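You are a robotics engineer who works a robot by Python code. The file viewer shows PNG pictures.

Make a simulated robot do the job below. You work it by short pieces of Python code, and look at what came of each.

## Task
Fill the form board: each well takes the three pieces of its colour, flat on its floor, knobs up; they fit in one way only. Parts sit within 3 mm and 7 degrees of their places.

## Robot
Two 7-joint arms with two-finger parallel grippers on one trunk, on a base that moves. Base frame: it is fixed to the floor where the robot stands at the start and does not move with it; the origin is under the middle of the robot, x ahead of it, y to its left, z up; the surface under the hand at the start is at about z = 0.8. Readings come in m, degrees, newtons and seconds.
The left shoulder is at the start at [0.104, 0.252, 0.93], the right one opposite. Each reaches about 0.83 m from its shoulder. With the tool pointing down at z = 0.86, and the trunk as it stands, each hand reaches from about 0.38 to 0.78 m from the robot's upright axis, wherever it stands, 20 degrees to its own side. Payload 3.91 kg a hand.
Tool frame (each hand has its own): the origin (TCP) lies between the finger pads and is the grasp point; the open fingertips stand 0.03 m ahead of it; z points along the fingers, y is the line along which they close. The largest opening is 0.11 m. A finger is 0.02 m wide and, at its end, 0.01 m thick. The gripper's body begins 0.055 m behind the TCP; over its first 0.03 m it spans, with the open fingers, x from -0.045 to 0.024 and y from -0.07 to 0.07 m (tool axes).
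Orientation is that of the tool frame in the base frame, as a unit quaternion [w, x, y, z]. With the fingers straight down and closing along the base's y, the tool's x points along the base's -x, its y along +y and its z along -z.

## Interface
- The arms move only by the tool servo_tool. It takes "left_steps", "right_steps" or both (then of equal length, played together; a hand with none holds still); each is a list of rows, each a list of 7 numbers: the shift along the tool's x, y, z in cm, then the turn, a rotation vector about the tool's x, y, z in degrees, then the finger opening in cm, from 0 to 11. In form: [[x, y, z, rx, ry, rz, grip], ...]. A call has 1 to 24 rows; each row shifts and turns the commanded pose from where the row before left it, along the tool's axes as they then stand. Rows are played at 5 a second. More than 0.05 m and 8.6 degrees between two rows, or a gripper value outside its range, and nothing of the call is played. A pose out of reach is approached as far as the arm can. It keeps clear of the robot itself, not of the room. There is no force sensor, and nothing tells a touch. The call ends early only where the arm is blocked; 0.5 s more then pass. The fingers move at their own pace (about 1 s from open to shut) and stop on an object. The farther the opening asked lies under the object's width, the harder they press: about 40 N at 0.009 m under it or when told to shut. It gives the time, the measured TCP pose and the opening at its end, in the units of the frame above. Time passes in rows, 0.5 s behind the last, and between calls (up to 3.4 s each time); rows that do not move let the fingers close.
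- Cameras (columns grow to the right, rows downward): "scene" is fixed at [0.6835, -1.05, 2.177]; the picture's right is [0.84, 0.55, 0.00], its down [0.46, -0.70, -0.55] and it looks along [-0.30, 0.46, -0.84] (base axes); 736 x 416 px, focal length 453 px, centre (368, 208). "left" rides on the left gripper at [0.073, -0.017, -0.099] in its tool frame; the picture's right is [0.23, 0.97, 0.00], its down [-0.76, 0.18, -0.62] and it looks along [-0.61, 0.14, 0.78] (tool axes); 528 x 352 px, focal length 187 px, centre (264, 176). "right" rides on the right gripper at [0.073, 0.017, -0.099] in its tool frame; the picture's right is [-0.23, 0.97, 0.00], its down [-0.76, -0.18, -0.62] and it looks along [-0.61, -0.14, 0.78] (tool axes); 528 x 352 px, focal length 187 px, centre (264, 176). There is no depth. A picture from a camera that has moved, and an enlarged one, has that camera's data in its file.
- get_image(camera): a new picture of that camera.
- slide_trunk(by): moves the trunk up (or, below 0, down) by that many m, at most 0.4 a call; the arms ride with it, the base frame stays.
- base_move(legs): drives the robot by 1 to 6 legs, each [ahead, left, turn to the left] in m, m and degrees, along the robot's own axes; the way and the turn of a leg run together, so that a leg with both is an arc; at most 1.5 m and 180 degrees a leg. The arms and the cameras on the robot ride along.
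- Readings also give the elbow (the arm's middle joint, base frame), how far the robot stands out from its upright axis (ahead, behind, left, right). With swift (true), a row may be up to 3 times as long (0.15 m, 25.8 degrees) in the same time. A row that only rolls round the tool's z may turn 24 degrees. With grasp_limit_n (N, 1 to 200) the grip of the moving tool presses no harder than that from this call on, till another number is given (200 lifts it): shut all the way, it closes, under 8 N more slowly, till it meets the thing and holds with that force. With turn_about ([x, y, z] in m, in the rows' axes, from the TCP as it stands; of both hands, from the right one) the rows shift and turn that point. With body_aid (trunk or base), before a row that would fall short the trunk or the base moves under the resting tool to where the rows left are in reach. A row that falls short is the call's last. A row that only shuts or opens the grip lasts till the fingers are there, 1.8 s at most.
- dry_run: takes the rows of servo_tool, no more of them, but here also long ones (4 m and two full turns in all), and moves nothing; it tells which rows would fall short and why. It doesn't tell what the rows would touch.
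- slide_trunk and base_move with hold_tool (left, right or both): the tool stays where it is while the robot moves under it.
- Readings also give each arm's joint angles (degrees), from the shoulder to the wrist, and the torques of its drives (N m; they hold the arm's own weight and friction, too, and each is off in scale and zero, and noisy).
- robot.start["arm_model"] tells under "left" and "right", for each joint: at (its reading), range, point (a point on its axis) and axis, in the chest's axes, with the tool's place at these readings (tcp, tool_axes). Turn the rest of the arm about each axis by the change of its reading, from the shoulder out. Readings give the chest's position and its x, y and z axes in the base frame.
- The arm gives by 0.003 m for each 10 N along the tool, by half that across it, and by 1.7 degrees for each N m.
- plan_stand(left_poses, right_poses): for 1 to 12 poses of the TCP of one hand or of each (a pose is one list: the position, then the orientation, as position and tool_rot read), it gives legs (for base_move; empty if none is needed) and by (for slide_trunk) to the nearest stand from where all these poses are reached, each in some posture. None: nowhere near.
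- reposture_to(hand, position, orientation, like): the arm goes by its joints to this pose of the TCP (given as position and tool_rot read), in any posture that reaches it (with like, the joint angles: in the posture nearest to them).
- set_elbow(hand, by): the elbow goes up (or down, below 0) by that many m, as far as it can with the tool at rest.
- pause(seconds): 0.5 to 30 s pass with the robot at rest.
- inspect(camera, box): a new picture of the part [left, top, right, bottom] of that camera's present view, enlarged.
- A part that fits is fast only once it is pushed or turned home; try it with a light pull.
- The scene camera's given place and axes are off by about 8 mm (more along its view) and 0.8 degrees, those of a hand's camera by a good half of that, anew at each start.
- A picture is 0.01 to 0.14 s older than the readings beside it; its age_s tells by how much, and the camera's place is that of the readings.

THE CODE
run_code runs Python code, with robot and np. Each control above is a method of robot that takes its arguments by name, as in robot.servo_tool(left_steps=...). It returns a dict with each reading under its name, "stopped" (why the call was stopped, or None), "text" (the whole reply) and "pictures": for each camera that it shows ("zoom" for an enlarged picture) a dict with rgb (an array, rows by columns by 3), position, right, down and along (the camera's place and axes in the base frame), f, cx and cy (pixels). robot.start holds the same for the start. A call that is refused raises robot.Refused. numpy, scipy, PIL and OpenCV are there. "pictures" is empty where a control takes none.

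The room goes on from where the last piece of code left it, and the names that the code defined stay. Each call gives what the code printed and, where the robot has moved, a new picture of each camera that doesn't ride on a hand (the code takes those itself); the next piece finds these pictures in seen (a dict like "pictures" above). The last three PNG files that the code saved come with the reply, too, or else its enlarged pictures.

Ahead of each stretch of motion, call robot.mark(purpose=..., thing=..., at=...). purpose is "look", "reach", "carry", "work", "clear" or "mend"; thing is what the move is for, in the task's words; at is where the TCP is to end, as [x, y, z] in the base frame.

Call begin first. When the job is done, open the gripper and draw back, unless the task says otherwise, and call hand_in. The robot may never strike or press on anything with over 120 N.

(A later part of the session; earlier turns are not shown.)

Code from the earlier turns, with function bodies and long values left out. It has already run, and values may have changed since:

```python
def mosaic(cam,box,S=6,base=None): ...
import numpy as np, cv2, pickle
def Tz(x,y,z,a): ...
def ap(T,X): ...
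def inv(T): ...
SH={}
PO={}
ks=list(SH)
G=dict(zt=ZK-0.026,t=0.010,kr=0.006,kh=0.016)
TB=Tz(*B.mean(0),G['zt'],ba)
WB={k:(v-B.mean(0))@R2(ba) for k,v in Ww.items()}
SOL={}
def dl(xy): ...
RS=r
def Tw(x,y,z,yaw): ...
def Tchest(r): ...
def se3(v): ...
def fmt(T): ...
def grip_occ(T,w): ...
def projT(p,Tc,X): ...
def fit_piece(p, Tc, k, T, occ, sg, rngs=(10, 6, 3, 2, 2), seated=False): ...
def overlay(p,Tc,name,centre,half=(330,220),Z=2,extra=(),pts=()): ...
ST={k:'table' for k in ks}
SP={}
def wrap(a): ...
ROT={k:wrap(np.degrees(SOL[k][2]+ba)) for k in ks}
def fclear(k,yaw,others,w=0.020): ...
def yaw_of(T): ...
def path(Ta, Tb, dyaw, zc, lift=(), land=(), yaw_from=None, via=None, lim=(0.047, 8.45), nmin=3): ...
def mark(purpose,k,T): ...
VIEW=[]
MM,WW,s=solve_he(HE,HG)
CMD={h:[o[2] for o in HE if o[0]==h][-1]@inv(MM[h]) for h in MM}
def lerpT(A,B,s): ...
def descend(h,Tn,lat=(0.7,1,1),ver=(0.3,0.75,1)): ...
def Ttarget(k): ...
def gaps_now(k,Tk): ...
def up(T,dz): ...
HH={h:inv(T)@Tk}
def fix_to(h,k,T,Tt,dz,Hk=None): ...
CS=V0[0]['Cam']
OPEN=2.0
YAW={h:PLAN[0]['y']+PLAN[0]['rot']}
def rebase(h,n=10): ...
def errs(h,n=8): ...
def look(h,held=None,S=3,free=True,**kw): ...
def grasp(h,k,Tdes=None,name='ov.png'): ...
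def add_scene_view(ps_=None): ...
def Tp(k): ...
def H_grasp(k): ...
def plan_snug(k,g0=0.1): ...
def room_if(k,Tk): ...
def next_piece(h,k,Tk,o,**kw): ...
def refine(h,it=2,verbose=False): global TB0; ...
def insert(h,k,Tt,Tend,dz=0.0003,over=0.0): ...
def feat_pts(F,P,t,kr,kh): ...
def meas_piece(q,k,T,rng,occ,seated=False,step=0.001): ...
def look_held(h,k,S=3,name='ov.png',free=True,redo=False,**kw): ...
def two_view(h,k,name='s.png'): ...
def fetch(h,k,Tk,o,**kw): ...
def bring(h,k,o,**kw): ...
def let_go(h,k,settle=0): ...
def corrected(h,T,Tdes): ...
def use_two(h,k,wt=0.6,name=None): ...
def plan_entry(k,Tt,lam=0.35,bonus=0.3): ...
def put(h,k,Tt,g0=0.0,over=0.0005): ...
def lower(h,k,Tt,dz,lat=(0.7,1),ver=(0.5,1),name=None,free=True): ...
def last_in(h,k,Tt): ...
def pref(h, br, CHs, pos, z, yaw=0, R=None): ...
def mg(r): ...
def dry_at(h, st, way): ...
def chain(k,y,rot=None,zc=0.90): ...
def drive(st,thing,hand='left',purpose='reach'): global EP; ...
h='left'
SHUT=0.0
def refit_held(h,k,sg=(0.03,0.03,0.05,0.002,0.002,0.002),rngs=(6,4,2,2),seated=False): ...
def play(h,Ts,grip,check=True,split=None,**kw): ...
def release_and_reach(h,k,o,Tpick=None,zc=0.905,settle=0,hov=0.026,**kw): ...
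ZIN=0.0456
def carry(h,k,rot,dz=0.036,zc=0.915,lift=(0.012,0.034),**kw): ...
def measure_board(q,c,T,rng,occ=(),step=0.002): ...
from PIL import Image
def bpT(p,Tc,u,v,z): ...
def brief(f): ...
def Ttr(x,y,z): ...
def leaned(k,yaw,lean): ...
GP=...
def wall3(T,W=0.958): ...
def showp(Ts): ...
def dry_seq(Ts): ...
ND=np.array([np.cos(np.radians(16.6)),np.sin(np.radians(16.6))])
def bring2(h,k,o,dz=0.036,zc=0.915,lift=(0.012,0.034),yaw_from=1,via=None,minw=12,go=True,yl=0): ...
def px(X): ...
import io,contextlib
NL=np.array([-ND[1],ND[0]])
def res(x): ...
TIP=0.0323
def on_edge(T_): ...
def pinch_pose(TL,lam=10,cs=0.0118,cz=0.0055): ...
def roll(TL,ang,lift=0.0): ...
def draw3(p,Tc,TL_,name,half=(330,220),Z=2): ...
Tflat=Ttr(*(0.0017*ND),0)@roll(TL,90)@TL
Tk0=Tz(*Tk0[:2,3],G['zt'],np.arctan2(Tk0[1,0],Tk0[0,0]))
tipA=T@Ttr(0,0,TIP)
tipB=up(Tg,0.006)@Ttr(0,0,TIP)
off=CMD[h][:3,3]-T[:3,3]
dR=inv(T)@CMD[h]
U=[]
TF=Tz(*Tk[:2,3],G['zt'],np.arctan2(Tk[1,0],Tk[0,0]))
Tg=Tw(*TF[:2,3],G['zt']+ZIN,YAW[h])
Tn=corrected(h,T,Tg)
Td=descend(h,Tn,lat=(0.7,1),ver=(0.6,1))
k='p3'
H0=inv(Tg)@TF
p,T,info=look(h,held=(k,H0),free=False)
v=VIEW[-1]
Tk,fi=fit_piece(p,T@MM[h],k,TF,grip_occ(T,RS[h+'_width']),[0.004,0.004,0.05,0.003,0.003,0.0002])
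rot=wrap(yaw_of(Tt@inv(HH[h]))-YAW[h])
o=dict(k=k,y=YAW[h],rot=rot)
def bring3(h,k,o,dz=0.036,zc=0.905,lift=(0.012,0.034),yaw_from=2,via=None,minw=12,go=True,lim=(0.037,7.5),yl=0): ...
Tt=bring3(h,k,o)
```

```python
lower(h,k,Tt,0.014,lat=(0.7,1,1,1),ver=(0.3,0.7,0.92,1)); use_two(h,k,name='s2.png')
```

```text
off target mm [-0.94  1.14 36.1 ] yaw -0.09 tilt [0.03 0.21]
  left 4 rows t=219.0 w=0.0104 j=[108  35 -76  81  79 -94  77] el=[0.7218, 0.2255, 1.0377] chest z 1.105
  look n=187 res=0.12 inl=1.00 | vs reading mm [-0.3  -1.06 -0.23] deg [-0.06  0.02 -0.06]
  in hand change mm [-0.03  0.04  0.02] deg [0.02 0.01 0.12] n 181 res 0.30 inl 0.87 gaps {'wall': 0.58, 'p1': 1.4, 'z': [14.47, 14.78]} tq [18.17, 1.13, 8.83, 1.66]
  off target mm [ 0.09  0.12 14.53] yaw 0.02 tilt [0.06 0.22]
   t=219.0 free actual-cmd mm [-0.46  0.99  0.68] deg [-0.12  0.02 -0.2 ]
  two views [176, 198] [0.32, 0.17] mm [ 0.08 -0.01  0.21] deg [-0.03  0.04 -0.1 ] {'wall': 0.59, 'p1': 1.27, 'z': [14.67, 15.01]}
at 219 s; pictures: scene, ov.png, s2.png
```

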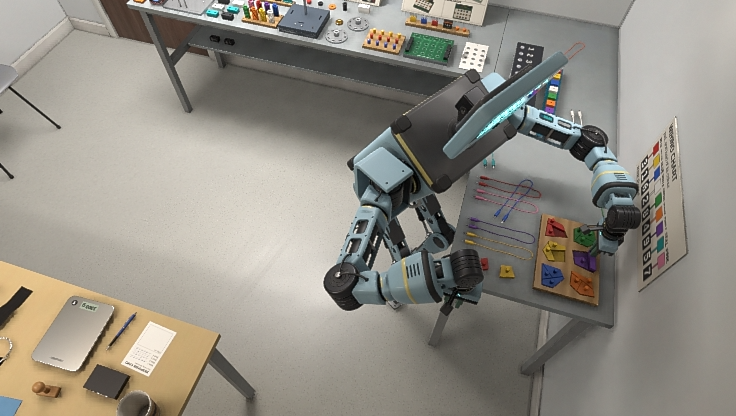

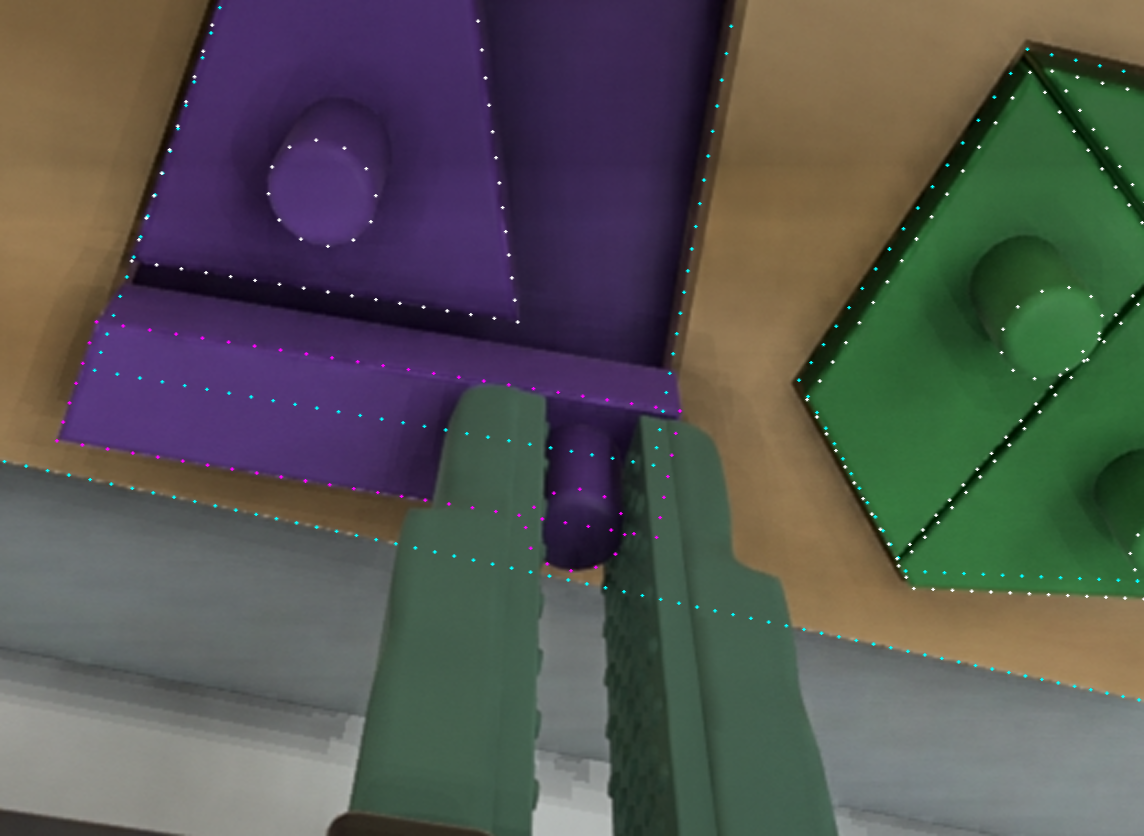

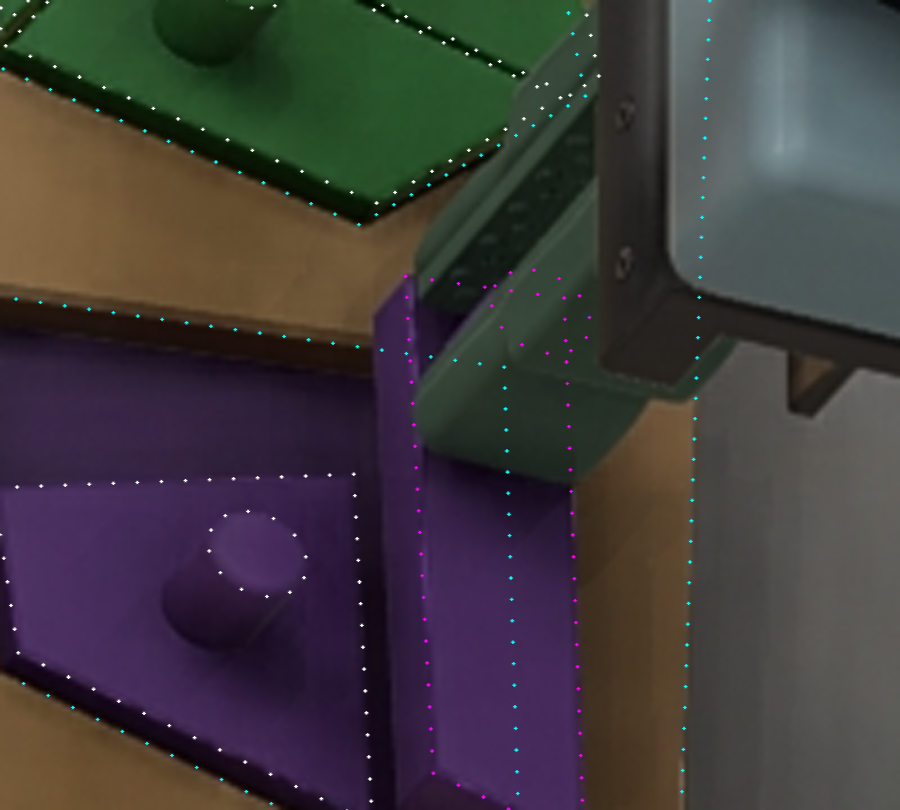

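```python
brief(last_in); brief(put); brief(insert); brief(lower); brief(fix_to)
```

```text
last_in (h, k, Tt) 
5: 
6: lower h, k Tt 0.0078 (0.8, 1, 1) (0.3, 0.65, 1) False ('lat', 'ver', 'free') (7) unpack_sequence ->p, T ->Tk gaps_now k, Tk (2) ->g 
7: g 'z' [] 1 [] 9.6 bool(<) pop_jump_if_false g 'wall' [] -0.1 bool(>) pop_jump_if_false 
8: lower h, k Tt 0.0002 (0.7, 1, 1) (0.35, 0.78, 1) False ('lat', 'ver', 'free') (7) unpack_sequence ->p, T ->Tk jump_forward 
9: print 'STOPPED for a check' (1) 
10: p, T Tk build_tuple3 return_value
put (h, k, Tt, g0=0.0, over=0.0005) 
2: 
3: plan_snug k, g0 (2) ->Tsn plan_entry k, Tt 0.5 ('lam',) (3) ->Te print '  entry gaps' gaps_now k, Te (2) (2) 
4: Tsn None 2 build_slice2 3 build_tuple2 [] Te None 2 build_slice2 3 build_tuple2 [] - ->d, Tsn .copy (0) ->To, To None 2 build_slice2 3 build_tuple2 [] over, d * max np .linalg .norm d (1) 0.0005 (2) / += ->[] 
5: insert h, k Te, To 0.0001 ('dz',) (5) return_value
insert (h, k, Tt, Tend, dz=0.0003, over=0.0) 
2: 
3: VIEW -1 [] 'T' [] ->T, T HH h [] @ (2, 3) [] Tt (2, 3) [] - ->z0 
4: fix_to h, k T, Tt 0.0 (5) ->A fix_to h, k T, Tend dz (5) ->B CMD h [] ->C 
5: z0 0.0135 bool(>) pop_jump_if_false z0, z0 0.0128 - 0.6 * - jump_forward z0 0.0005 - min z0 0.0025 - 0.0118 (2) 0.007 0.0028 build_list4 ->zs 
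6: build_list0 ->Ts 
7: zip (0.8, 1, 1, 1) zs (2) get_iter for_iter unpack_sequence ->s_, z 
8: lerpT C, A s_ (3) ->T_, A (2, 3) [] z + T_ (2, 3) ->[] Ts .append T_ (1) jump_backward 
7: end_for 
9: lerpT A, B 0.7 (3) ->T_, A (2, 3) [] 0.001 + T_ (2, 3) ->[] Ts, T_ B build_list2 += ->Ts 
10: play h, Ts SHUT (3) 
11: look_held h, k False ('free',) (3) unpack_sequence ->p ->T ->Tk ->info fix_to h, k T, Tend 0 (5) errs h 1 (2) print '  room' room_if k Tk (2) (2) p T Tk build_tuple3 return_value
lower (h, k, Tt, dz, lat=(0.7, 1), ver=(0.5, 1), name=None, free=True) 
2: 
3: VIEW -1 [] 'T' [] ->T descend h fix_to h, k T, Tt dz (5) lat, ver ('lat', 'ver') (4) ->Ts play h, Ts SHUT (3) 
4: look_held h, k name pop_jump_if_true 'ov.png' free ('name', 'free') (4) unpack_sequence ->p, T ->Tk, info fix_to h, k T, Tt 0 (5) errs h 1 (2) p, T Tk build_tuple3 return_value
fix_to (h, k, T, Tt, dz, Hk=None) 
2: 
3: Hk pop_jump_if_not_none HH h [] jump_forward Hk ->Hk 
4: T, Hk @ ->Tk inv Tt (1) Tk @ ->D np .arctan2 D (1, 0) [] D (0, 0) [] (2) ->a Rot .from_matrix D None 3 build_slice2 None 3 build_slice2 build_tuple2 [] Rz np .degrees a (1) unary_negative (1) @ (1) .as_rotvec (0) ->tilt 
5: print '  off target mm' np .round Tt None 3 build_slice2 None 3 build_slice2 build_tuple2 [] D None 3 build_slice2 3 build_tuple2 [] @ 1000 * 2 (2) 'yaw %.2f tilt' np .degrees a (1) % np .degrees tilt None 2 binary_slice (1) .round 2 (1) (4) 
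7: up Tt, dz (2) ->Tg 
8: np .linalg .norm tilt (1) np .radians 0.6 (1) bool(<) pop_jump_if_false Tg se3 np .r_ tilt 0 0 0 build_tuple4 [] (1) @ ->Tg 
9: corrected h, T Tg inv Hk (1) @ (3) return_value
at 219 s; pictures: none, as the robot has not moved
```

```python
p,T,Tk=lower(h,k,Tt,0.0078,lat=(0.8,1,1),ver=(0.3,0.65,1),free=False); g=gaps_now(k,Tk)
if g['z'][1]<9.6 and g['wall']>-0.1:
    Tsn=plan_snug(k,0.0)
    A=fix_to(h,k,T,Tt,0.0); B=fix_to(h,k,T,Tsn,0.0001); C=CMD[h]
    t1=lerpT(C,A,0.8); t1[2,3]=A[2,3]+0.0052
    t2=lerpT(A,B,0.6); t2[2,3]=A[2,3]+0.002
    play(h,[t1,t2,B],SHUT)
    p,T,Tk,info=look_held(h,k,free=False); fix_to(h,k,T,Tsn,0); errs(h,1); print(room_if(k,Tk))
else: print('check')
```

```text
off target mm [ 0.05  0.16 14.65] yaw -0.04 tilt [0.04 0.24]
  left 3 rows t=219.9 w=0.0104 j=[107  35 -76  81  79 -94  77] el=[0.7181, 0.2214, 1.0358] chest z 1.105
  look n=186 res=0.09 inl=1.00 | vs reading mm [-0.18 -0.31  0.01] deg [-0.07  0.03  0.01]
  in hand change mm [ 0.02  0.03 -0.  ] deg [-0.02  0.02  0.06] n 118 res 0.33 inl 0.89 gaps {'wall': 0.58, 'p1': 1.26, 'z': [8.14, 8.42]} tq [18.0, 1.27, 8.76, 1.7]
  off target mm [-0.1   0.15  8.2 ] yaw 0.04 tilt [0.01 0.21]
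   t=219.9 touch actual-cmd mm [-0.34  0.8   1.  ] deg [-0.08  0.05 -0.23]
  snug p3 from nominal [0.75 0.07] -0.00 deg room left 0.87
  off target mm [-0.1   0.15  8.2 ] yaw 0.04 tilt [0.01 0.21]
  off target mm [-0.75 -0.12  8.2 ] yaw -0.01 tilt [0.01 0.21]
  left 3 rows t=220.8 w=0.0104 j=[106  35 -77  81  78 -93  76] el=[0.722, 0.221, 1.0304] chest z 1.105
  look n=176 res=0.09 inl=1.00 | vs reading mm [-0.47 -0.62 -0.4 ] deg [-0.07  0.04 -0.02]
  in hand change mm [ 0.13  0.   -0.01] deg [-0.04  0.01  0.05] n 119 res 0.28 inl 0.91 gaps {'wall': 0.4, 'p1': 1.52, 'z': [0.14, 0.42]} tq [17.63, 1.92, 8.55, 1.01]
  off target mm [-0.57  0.17  0.19] yaw -0.02 tilt [0.07 0.19]
   t=220.8 touch actual-cmd mm [-0.65  0.67  0.92] deg [-0.13  0.11 -0.23]
({'p2': 0.9}, {'p2p1': 0.89, 'p3p2': 1.06})
at 221 s; pictures: scene, ov.png
```

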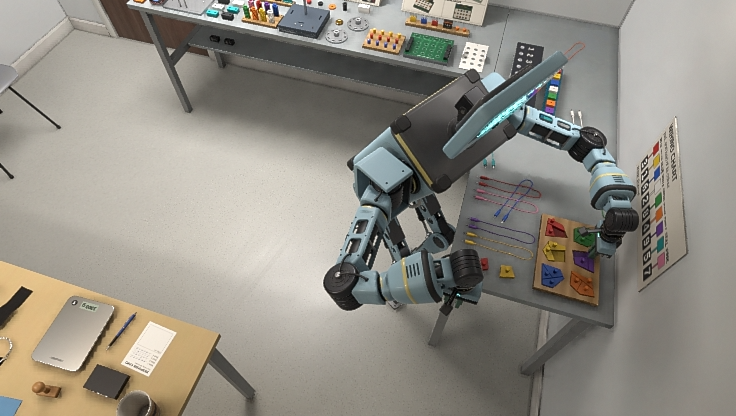

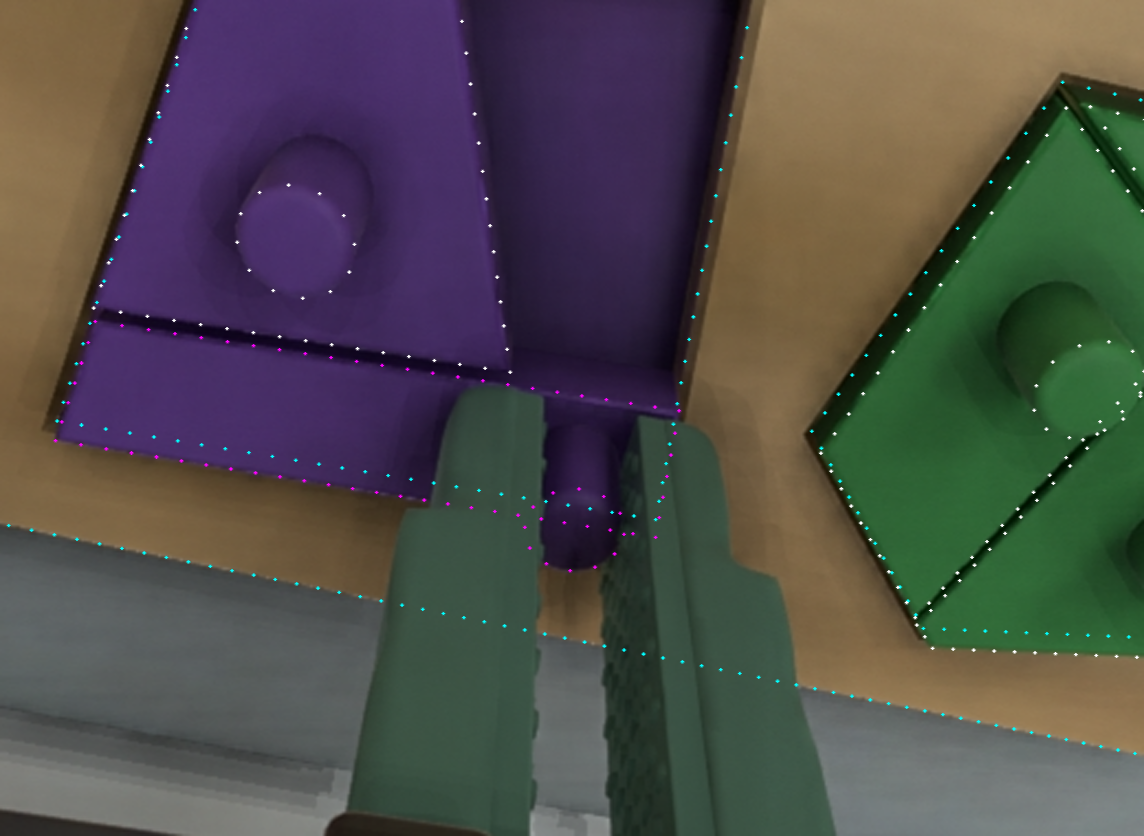

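```python
zs3=mosaic('scene',[570,190,660,270],S=6)
Z=2; im=cv2.resize(zs3['rgb'],None,fx=Z,fy=Z,interpolation=cv2.INTER_CUBIC)
def dots(X,col,r=2):
    for u in projT(zs3,CS,X): cv2.circle(im,(int((u[0]+.5)*Z),int((u[1]+.5)*Z)),r,col,-1)
dots(ap(T,GP[:8]),(255,255,0)); dots(ap(T,GP[8:]),(255,0,0),3); dots((T@MM[h])[None,:3,3],(0,255,0),3)
Image.fromarray(im).save('w1.png')
Tk_p3=Tk.copy()
for y in (5,15,20,25,30,35,40,50):
    s=''
    for ln in (0,4,8,12):
        Tq=leaned('p2',y,ln)
        with contextlib.redirect_stdout(io.StringIO()): Tu=Ttarget('p2')@inv(inv(Tq)@Tp('p2'))
        s+=f"  {ln}: {wall3(Tq)[[0,2]]} {wall3(Tu)}"
    print(y,round(fclear('p2',y-158,['p1','p3'])*1000,1),s)
```

```text
5 3.5   0: [-2 -9] [99 33 71]  4: [4 6] [89 22 56]  8: [10 21] [78 12 42]  12: [16 35] [68  3 27]
15 5.0   0: [ 9 -9] [89 32 71]  4: [15  6] [79 22 57]  8: [21 21] [69 13 43]  12: [27 36] [59  4 29]
20 5.4   0: [ 7 -9] [84 33 71]  4: [13  6] [74 23 58]  8: [19 21] [64 14 44]  12: [25 36] [55  6 31]
25 5.6   0: [ 2 -9] [80 35 71]  4: [7 6] [70 26 58]  8: [13 21] [61 17 45]  12: [19 36] [52  9 32]
30 5.5   0: [-4 -9] [76 37 71]  4: [2 6] [67 29 59]  8: [ 8 21] [58 20 47]  12: [14 35] [49 13 35]
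35 5.2   0: [-9 -9] [72 41 71]  4: [-3  6] [64 32 60]  8: [ 3 20] [56 25 48]  12: [ 8 34] [48 17 37]
40 4.7   0: [-13  -9] [69 45 71]  4: [-8  5] [61 37 61]  8: [-2 19] [54 30 50]  12: [ 4 33] [47 23 40]
50 3.2   0: [-20  -9] [65 55 71]  4: [-15   4] [58 49 63]  8: [-10  16] [52 43 54]  12: [-5 29] [46 37 46]
at 221 s; pictures: w1.png
```

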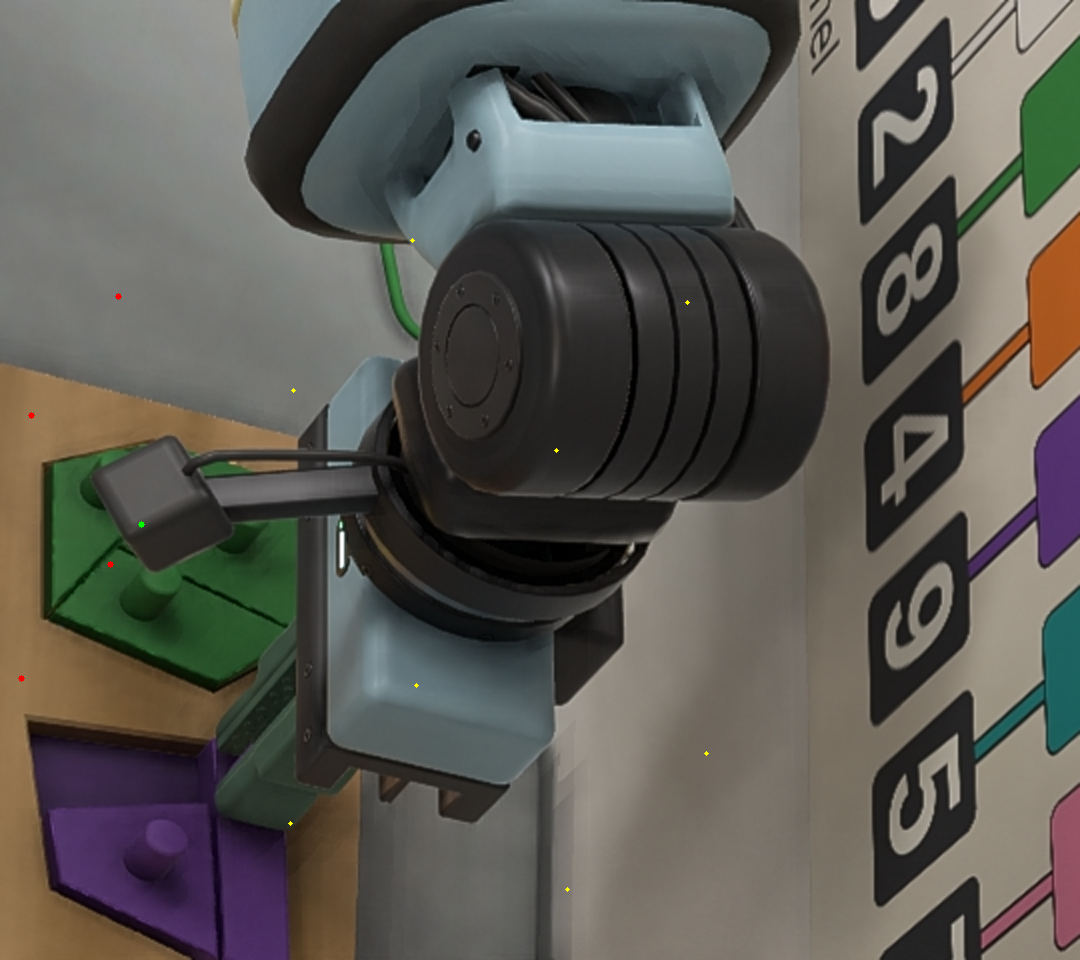

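```python
o=dict(k='p2',y=22,rot=ROT['p2'])
Tpk=leaned('p2',22,8)
Ts=path(CMD[h],up(Tpk,0.026),22-YAW[h],0.905,lift=(0.012,0.03),land=(0.006,),lim=(0.047,8.5),via=-0.012*ND)
showp(Ts)
Tput=Ttarget('p2')@inv(inv(Tpk)@Tp('p2'))
Tc2=path(Tpk,up(Tput,0.036),ROT['p2'],0.905,lift=(0.012,0.034),land=(0.007,),yaw_from=2,yr=1.3,lim=(0.044,8.55),via=-0.035*ND)
showp(Tc2); print(len(Tc2))
print(dry_seq(Ts[1::3]+[Tpk]+Tc2[1::2]+[Tput]))
```

```text
[ 0.866 -0.283] 0.8668 18.5 [ 45 190  27]
   [ 0.866 -0.283] 0.8848 18.5 [ 45 190  27]
   [ 0.866 -0.272] 0.896 18.7 [ 45 191  28]
   [ 0.865 -0.238] 0.9028 19.0 [ 46 192  31]
   [ 0.865 -0.193] 0.905 19.3 [ 47 193  33]
   [ 0.865 -0.148] 0.905 19.5 [ 46 193  35]
   [ 0.867 -0.103] 0.905 19.8 [ 45 192  36]
   [ 0.869 -0.058] 0.905 20.1 [ 44 190  37]
   [ 0.872 -0.013] 0.905 20.4 [ 41 187  36]
   [0.876 0.032] 0.905 20.7 [ 38 184  35]
   [0.88  0.077] 0.905 21.0 [ 33 180  32]
   [0.886 0.122] 0.9025 21.3 [ 28 175  29]
   [0.892 0.168] 0.8932 21.6 [ 23 169  25]
   [0.896 0.198] 0.882 21.9 [ 18 165  22]
   [0.898 0.209] 0.877 22.0 [ 17 163  21]
   [0.898 0.209] 0.871 22.0 [ 17 163  21]
  plan p2 wall {'p2': 0.76, 'p3': 0.69} between {'p2p1': 1.06, 'p3p1': 1.26, 'p3p2': 1.07}
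   [0.898 0.209] 0.857 22.0 [ 17 163  21]
   [0.898 0.209] 0.879 22.0 [ 17 163  21]
   [0.895 0.202] 0.8934 18.8 [ 23 169  24]
   [0.887 0.181] 0.9021 10.3 [ 27 176  33]
   [0.876 0.153] 0.905 1.9 [ 29 180  43]
   [0.866 0.125] 0.905 -6.5 [ 30 180  51]
   [0.857 0.097] 0.905 -15.0 [ 32 178  58]
   [0.849 0.07 ] 0.905 -23.4 [ 35 173  64]
   [0.842 0.042] 0.905 -31.8 [ 39 165  68]
   [0.836 0.014] 0.905 -40.2 [ 43 156  71]
   [ 0.831 -0.014] 0.905 -48.7 [ 48 145  73]
   [ 0.826 -0.041] 0.905 -57.1 [ 54 133  74]
   [ 0.823 -0.069] 0.905 -65.5 [ 61 120  74]
   [ 0.82  -0.097] 0.905 -74.0 [ 68 107  73]
   [ 0.818 -0.125] 0.905 -82.4 [64 92 71]
   [ 0.817 -0.153] 0.905 -90.8 [61 77 68]
   [ 0.817 -0.18 ] 0.905 -99.2 [59 63 64]
   [ 0.818 -0.208] 0.905 -107.7 [58 50 60]
   [ 0.819 -0.236] 0.9045 -116.1 [58 37 56]
   [ 0.822 -0.264] 0.9029 -124.5 [59 26 51]
   [ 0.824 -0.283] 0.9008 -133.0 [62 18 46]
   [ 0.825 -0.289] 0.8999 -136.2 [63 15 45]
   [ 0.825 -0.289] 0.8929 -136.2 [63 15 45]
23
every row is in reach
at 221 s; pictures: scene
```

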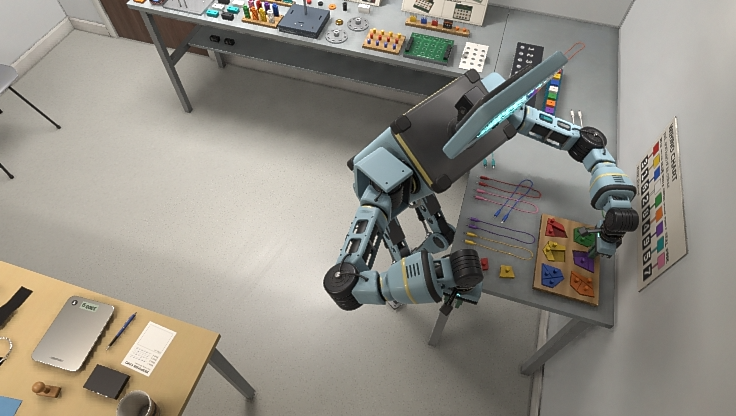

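```python
k=next_piece(h,'p3',Tk_p3,o,Tpick=Tpk,via=-0.012*ND)
print(k,wall3(VIEW[-1]['T']))
v=VIEW[-1]; overlay(v['p'],v['Cam'],'ov.png',Tp(k)[:3,3],Z=1.5)
```

```text
left 1 rows t=221.4 w=0.0205 j=[106  35 -76  81  78 -93  77] el=[0.7196, 0.2204, 1.0337] chest z 1.105
  left 16 rows t=224.9 w=0.0205 j=[ 94  99 -74  92  90 -73  30] el=[0.467, 0.4548, 1.1089] chest z 1.100
  board shift mm 0.03 0.00 deg 0.003 n=344
  p3 n=[205] res=[0.15] moved 0.36 0.08 mm 0.11 deg | from nominal 0.61 0.47 mm 0.10 deg | free fit z [-0.32, 0.01] | {'wall': 0.01, 'p1': 2.0}
  p1 n=[198] res=[0.19] moved 0.11 0.04 mm 0.32 deg | from nominal -0.38 -0.13 mm 0.47 deg | free fit z [-0.72, -0.23] | {'wall': 0.38, 'p3': 1.75}
  look n=216 res=0.14 inl=0.85 | vs reading mm [ 0.62 -0.42 -0.14] deg [ 0.01  0.01 -0.02]
   t=224.9 free actual-cmd mm [-0.47  2.28 -0.99] deg [-0.13 -0.01  0.03]
p2 [ 16 163  21]
at 225 s; pictures: scene, s.png, ov.png
```

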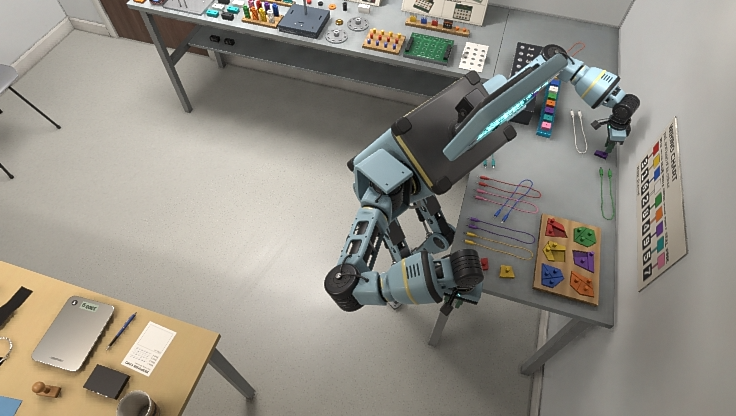

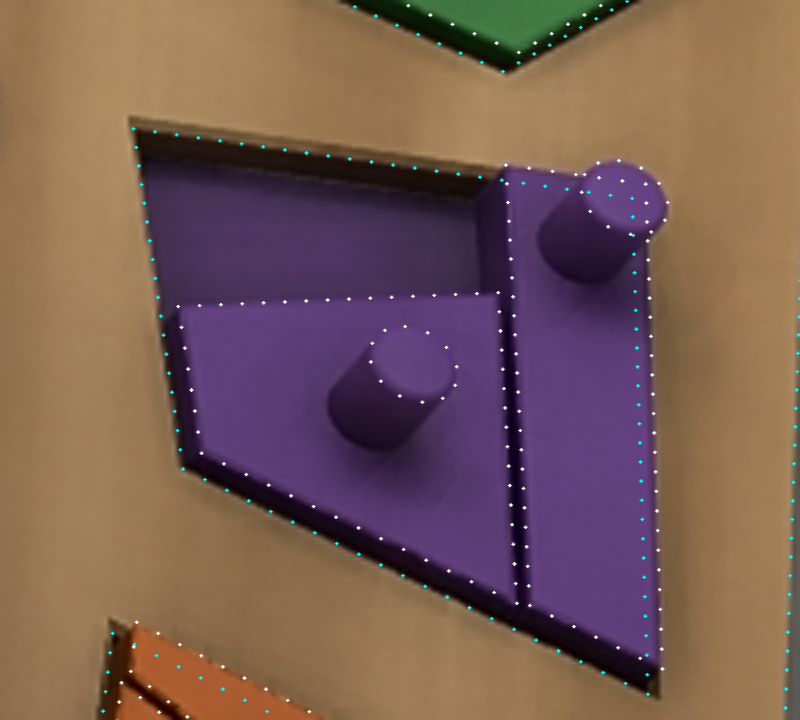

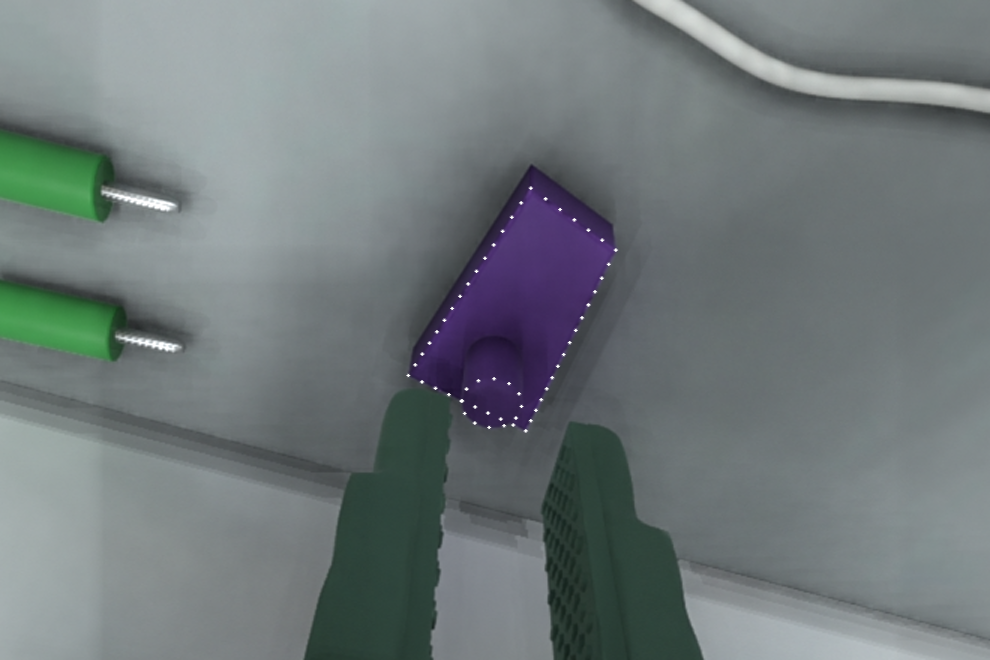

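```python
import copy
grasp(h,k,Tdes=Tpk,name='gr.png')
BK=copy.deepcopy(dict(SH=SH,G=G,MM=MM,PO=PO,SP=SP,TB=TB,WB=WB,SOL=SOL,HH=HH))
refine(h,1); print(wall3(VIEW[-1]['T']), fmt(HH[h]))
print({kk:round(abs(SH[kk]-BK['SH'][kk]).max()*1000,2) for kk in ks})
```

```text
piece vs model mm [ 0.05  0.01 -0.09] deg [-0.   0.  -0.1] res 0.14 216
  left 4 rows t=226.4 w=0.0106 j=[ 91  98 -76  91  89 -68  31] el=[0.4747, 0.4534, 1.1074] chest z 1.105
  look n=0 res=9.00 inl=0.00 | vs reading mm [0. 0. 0.] deg [-0. -0. -0.]
  at grasp mm [-0.6  -0.14  1.04] deg [ 0.12  0.13 -0.05] [5.99, 8.27, 9.05] [5.4, 7.81, 9.11]
  gripped: moved mm [ 0.7  -0.17 -0.13] deg [ 0.08  0.03 -0.53] res 0.12 127 in hand [ 2.8195 -0.1844 45.8283]
play {'r': 0.79, 'y': 0.76, 'g': 0.74, 'b': 0.7, 'o': 0.76, 'p': 0.76}
  G {'zt': 798.36, 't': 10.7, 'kr': 5.89, 'kh': 15.53, 'hb': 18.72, 'hf': 11.14, 'ch': 0.74, 'cz': 0.95, 'hs': 11.98}
  in hand [ 2.7829 -0.155  45.9351]
[ 16 162  20] mm [ 2.78 -0.16 45.94] deg [  33.7  -168.9    -2.06]
{'r1': np.float64(0.01), 'r2': np.float64(0.04), 'r3': np.float64(0.01), 'y1': np.float64(0.01), 'y2': np.float64(0.01), 'y3': np.float64(0.09), 'g1': np.float64(0.06), 'g2': np.float64(0.03), 'g3': np.float64(0.1), 'b1': np.float64(0.02), 'b2': np.float64(0.01), 'b3': np.float64(0.01), 'o1': np.float64(0.04), 'o2': np.float64(0.11), 'o3': np.float64(0.07), 'p1': np.float64(0.01), 'p2': np.float64(0.02), 'p3': np.float64(0.04)}
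at 226 s; pictures: scene, gr.png
```

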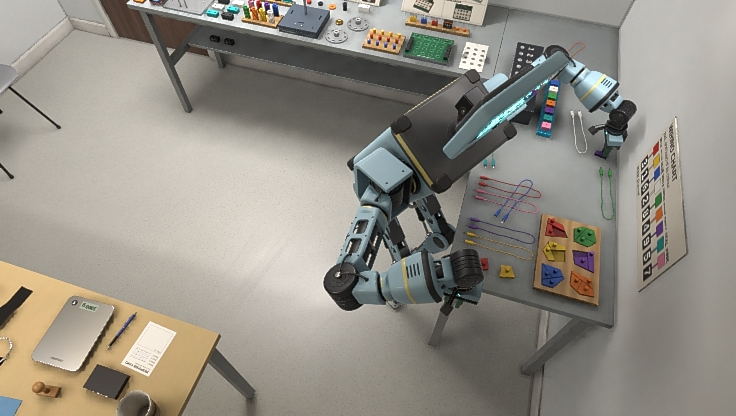

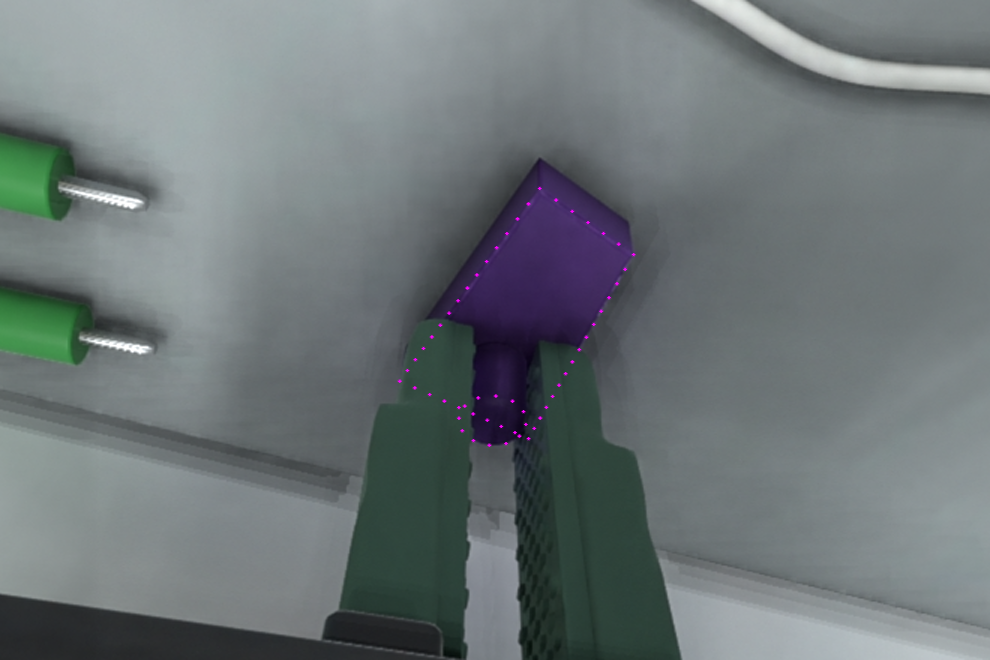

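```python
Tt=bring3(h,k,o,via=-0.035*ND,lim=(0.044,8.55))
```

```text
plan p2 wall {'p2': 0.69} between {'p2p1': 0.97, 'p3p2': 1.47}
  rows 23 wall [17 15 21]
  left 23 rows t=231.5 w=0.0106 j=[107  36 -72  86  86 -97 -73] el=[0.717, 0.2322, 1.0401] chest z 1.107
  look n=265 res=0.16 inl=0.95 | vs reading mm [-0.52  0.8   0.94] deg [-0.03  0.    0.07]
  in hand change mm [-0.19 -0.04  0.03] deg [-0.01  0.    0.16] n 127 res 0.20 inl 0.87 gaps {'wall': 0.61, 'p1': 0.84, 'p3': 0.94, 'z': [37.38, 37.49]} tq [17.62, 1.57, 8.93, 1.43]
  off target mm [ 0.5   0.09 37.42] yaw 0.37 tilt [0.01 0.13]
   t=231.5 free actual-cmd mm [ 0.23 -0.04  1.4 ] deg [ 0.03 -0.12  0.21]
at 231 s; pictures: scene, ov.png
```

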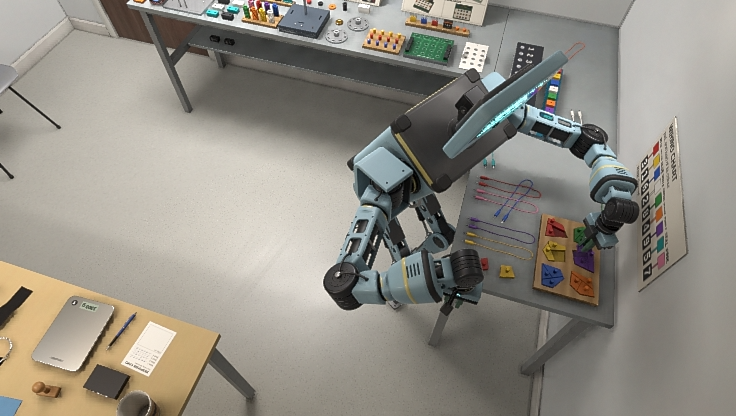

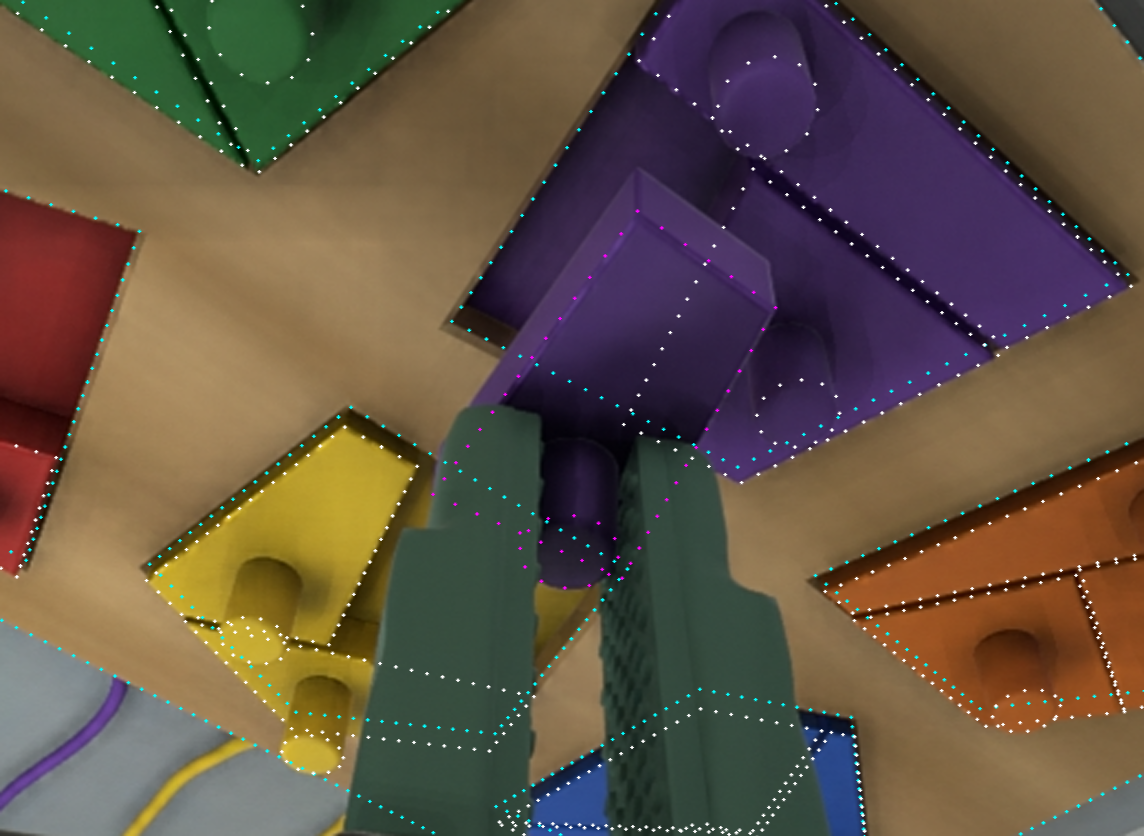

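```python
lower(h,k,Tt,0.014,lat=(0.7,1,1,1),ver=(0.3,0.7,0.92,1)); use_two(h,k,name='s2.png')
```

```text
off target mm [ 0.5   0.09 37.42] yaw 0.37 tilt [0.01 0.13]
  left 4 rows t=232.7 w=0.0106 j=[104  36 -73  86  84 -95 -74] el=[0.715, 0.2282, 1.0274] chest z 1.107
  look n=228 res=0.32 inl=0.87 | vs reading mm [-0.29  0.01  0.4 ] deg [-0.01  0.07  0.02]
  in hand change mm [ 0.02 -0.04  0.03] deg [-0.02  0.02 -0.17] n 118 res 0.33 inl 0.75 gaps {'wall': 0.19, 'p1': 1.2, 'p3': 0.56, 'z': [13.84, 13.99]} tq [17.51, 1.14, 8.79, 1.65]
  off target mm [ 0.63  0.92 13.88] yaw -0.25 tilt [-0.02  0.18]
   t=232.7 free actual-cmd mm [1.04 0.58 0.87] deg [ 0.05 -0.15  0.12]
  two views [114, 112] [0.48, 0.18] mm [-0.27  0.05 -0.13] deg [-0.02  0.   -0.05] {'wall': 0.24, 'p1': 1.06, 'p3': 0.28, 'z': [13.7, 13.87]}
at 233 s; pictures: scene, ov.png, s2.png
```

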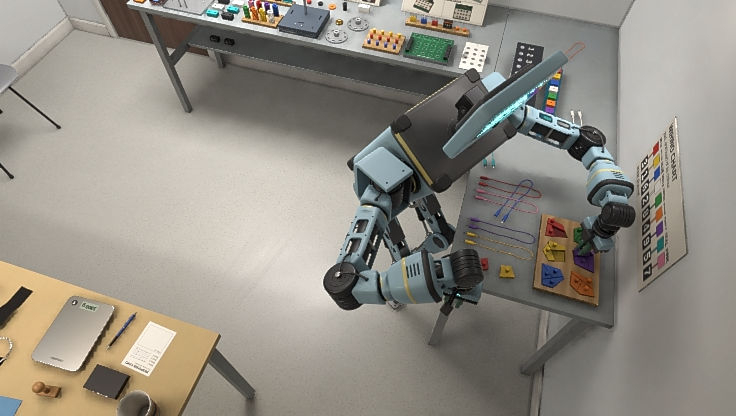

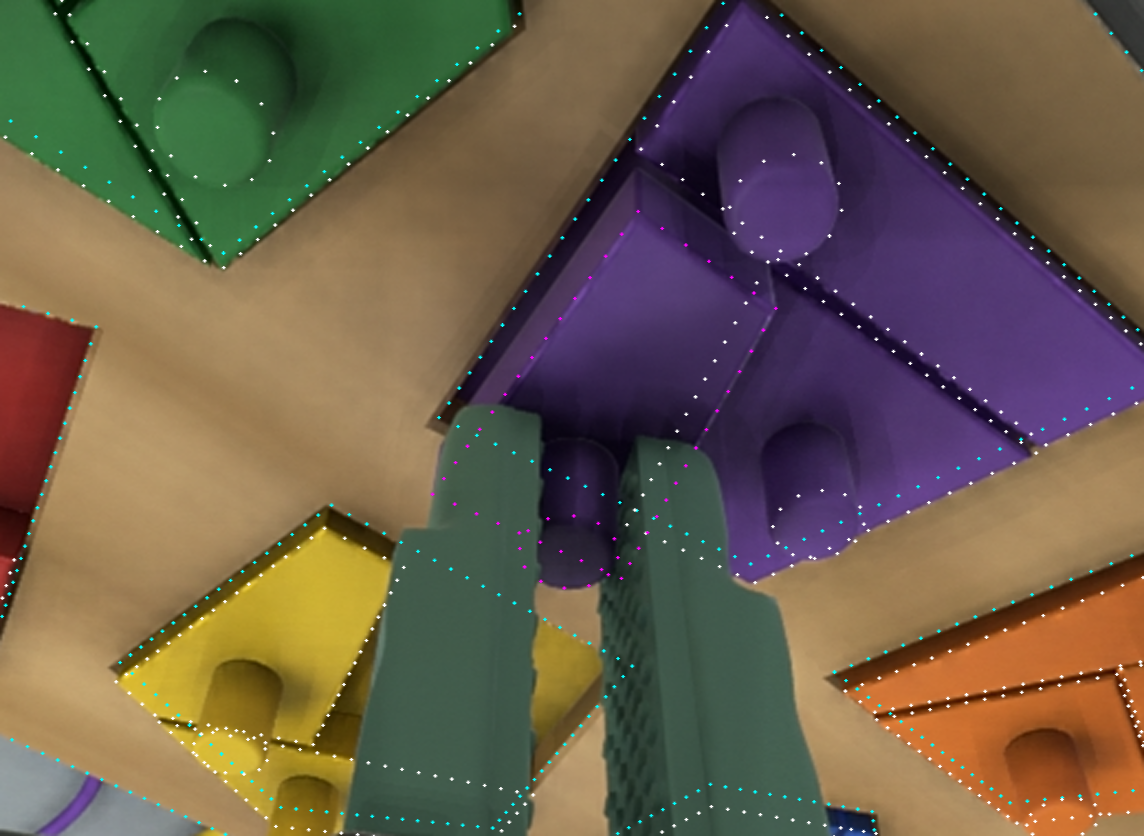

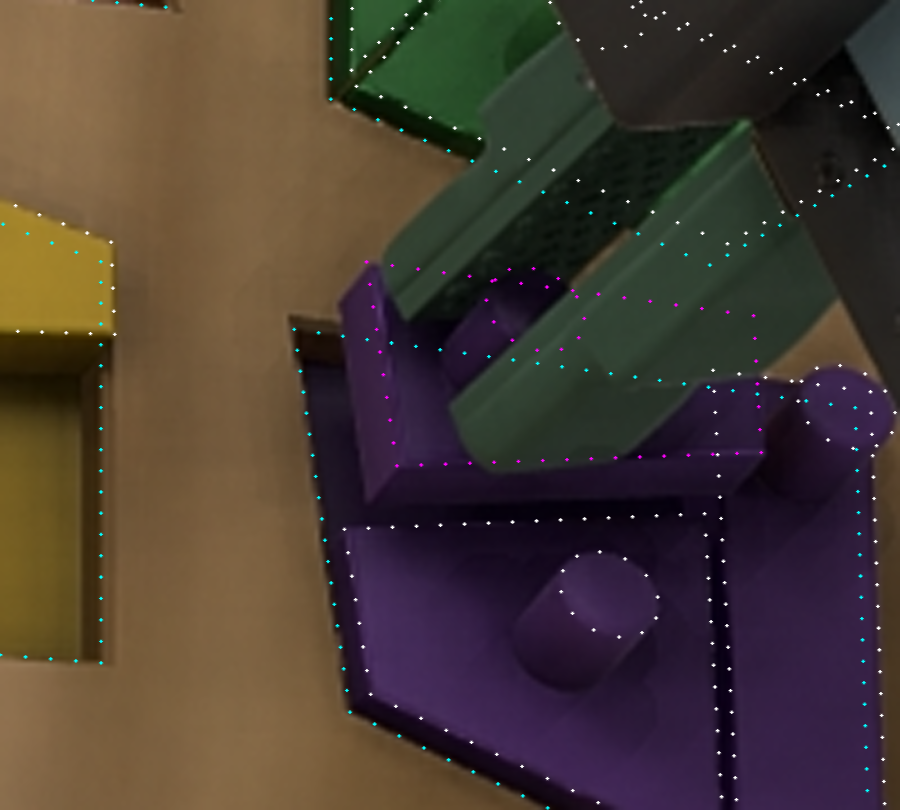

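```python
p,T,Tk=last_in(h,k,Tt)
```

```text
off target mm [ 0.79  0.95 13.8 ] yaw -0.28 tilt [-0.03  0.18]
  left 3 rows t=233.8 w=0.0106 j=[104  36 -73  86  84 -94 -74] el=[0.7154, 0.2307, 1.0258] chest z 1.107
  look n=206 res=0.24 inl=0.86 | vs reading mm [-0.43  0.67 -0.19] deg [-0.09  0.03 -0.01]
  in hand change mm [-0.03  0.02  0.01] deg [ 0.01  0.01 -0.06] n 65 res 0.35 inl 0.89 gaps {'wall': 0.43, 'p1': 1.14, 'p3': 1.73, 'z': [7.68, 7.8]} tq [17.72, 1.52, 8.72, 1.83]
  off target mm [-0.35  0.17  7.72] yaw -0.35 tilt [-0.03  0.13]
   t=233.8 touch actual-cmd mm [0.63 0.36 0.57] deg [ 0.04 -0.09 -0.17]
  off target mm [-0.35  0.17  7.72] yaw -0.35 tilt [-0.03  0.13]
  left 3 rows t=234.6 w=0.0106 j=[103  36 -73  86  84 -94 -74] el=[0.7156, 0.2309, 1.0237] chest z 1.107
  look n=198 res=0.20 inl=0.80 | vs reading mm [-0.34  0.87 -0.79] deg [-0.05  0.01  0.04]
  in hand change mm [0.02 0.02 0.03] deg [0.01 0.01 0.17] n 65 res 0.23 inl 0.86 gaps {'wall': 0.68, 'p1': 0.62, 'p3': 1.53, 'z': [0.89, 1.02]} tq [17.31, 1.69, 8.73, 1.65]
  off target mm [ 0.1  -0.49  0.92] yaw 0.38 tilt [-0.02  0.15]
   t=234.6 touch actual-cmd mm [ 0.8  -0.42  1.17] deg [ 0.03 -0.11 -0.02]
at 235 s; pictures: scene, ov.png
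```

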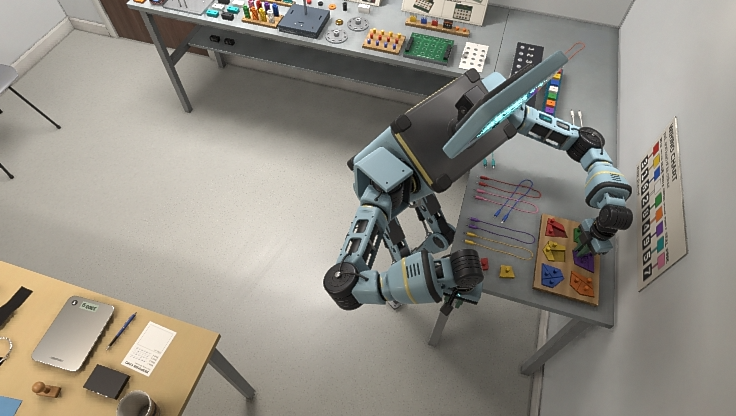

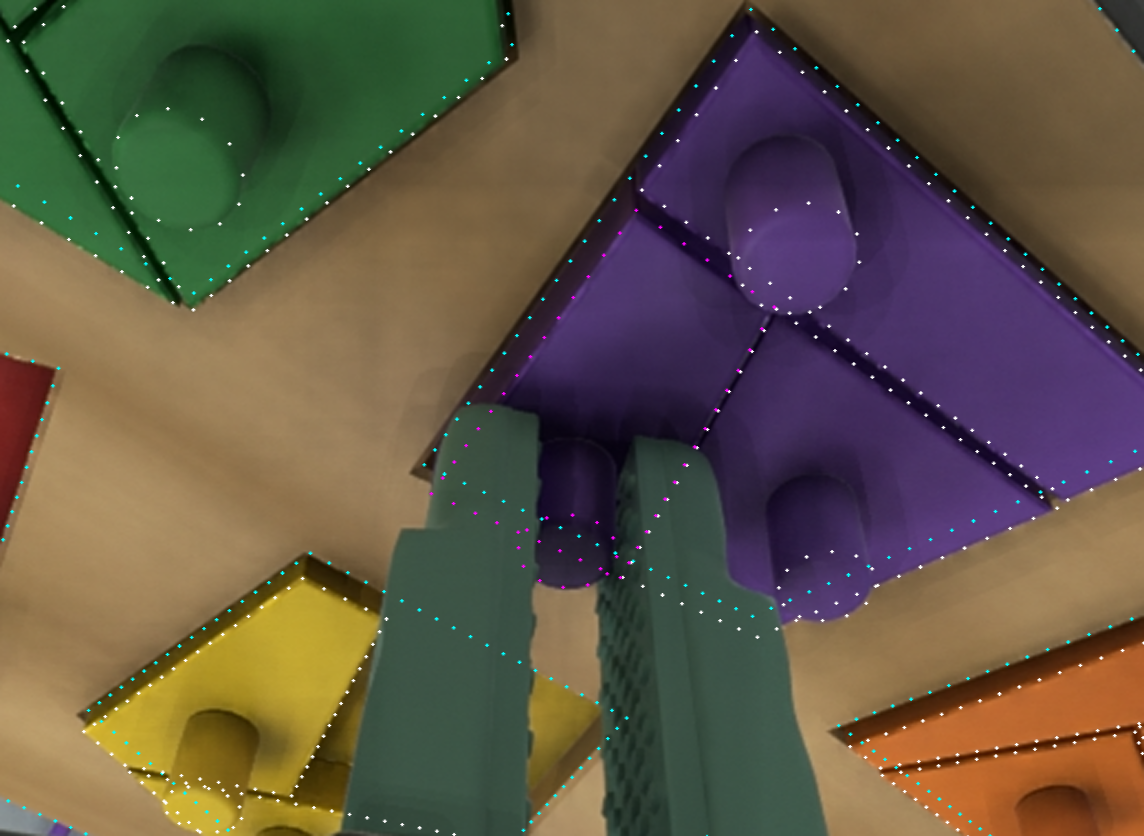

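```python
print(YAW[h])
o=dict(k='y1',y=-136,rot=ROT['y1']%360)
Tpk=leaned('y1',-136,0)
Ts=path(CMD[h],up(Tpk,0.026),-136-YAW[h],0.905,lift=(0.012,0.03),land=(0.006,),lim=(0.047,8.5))
showp(Ts)
Tput=Ttarget('y1')@inv(inv(Tpk)@Tp('y1'))
Tc2=path(Tpk,up(Tput,0.036),o['rot'],0.905,lift=(0.012,0.034),land=(0.007,),yaw_from=1,yr=0.8,lim=(0.044,8.55))
print(len(Tc2),o)
print(dry_seq(Ts[1::3]+[Tpk]+Tc2[1::3]+[Tput]))
Tpr=leaned('r1',-20,0); Tputr=Ttarget('r1')@inv(inv(Tpr)@Tp('r1'))
print(dry_seq([up(Tpk,0.05),lerpT(up(Tpk,0.05),up(Tput,0.05),0.0)@se3([0,0,0,0,0,0])]+Tc2[3::5]+[up(Tput,0.04),up(Tpr,0.05),Tpr,up(Tpr,0.05),up(Tputr,0.05),Tputr]))
CHs=Tchest(RS)
for nm,t in [('y1',Tpk),('r1',Tpr)]:
    r_=pref(h,-1,CHs,t[:2,3],t[2,3],yaw_of(t)); print(nm,np.round(r_[0]),np.round(dl(r_[1][:2]),2),r_[1][2],r_[2])
```

```text
-136.13720238255144
   [ 0.824 -0.289] 0.868 -135.2 [63 17 46]
   [ 0.824 -0.289] 0.886 -135.2 [63 17 46]
   [ 0.815 -0.295] 0.8965 -135.3 [73 27 56]
   [ 0.787 -0.312] 0.9029 -135.4 [103  56  87]
   [ 0.749 -0.335] 0.905 -135.5 [143  96 128]
   [ 0.712 -0.358] 0.905 -135.6 [183 136 169]
   [ 0.675 -0.38 ] 0.9024 -135.7 [223 175 211]
   [ 0.638 -0.403] 0.8928 -135.8 [263 215 252]
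   [ 0.612 -0.419] 0.8812 -136.0 [291 243 280]
   [ 0.604 -0.424] 0.876 -136.0 [300 252 289]
   [ 0.604 -0.424] 0.87 -136.0 [300 252 289]
  plan y1 wall {'y1': 0.85} between {'y2y1': 1.12, 'y3y1': 1.07}
25 {'k': 'y1', 'y': -136, 'rot': np.float64(181.41644247495435)}
every row is in reach
  plan r1 wall {'r1': 0.9} between {'r2r1': 1.19, 'r3r1': 1.25}
every row is in reach
y1 [115.   9. -95.  97.  84. -85. -34.] [ 0.72 -0.14] 1.0648716381388823 0.10543107169915118
r1 [115.   2. -96. 103.  83. -85.  95.] [ 0.7  -0.17] 1.0632839844592292 0.09213287890735068
at 235 s; pictures: scene
```

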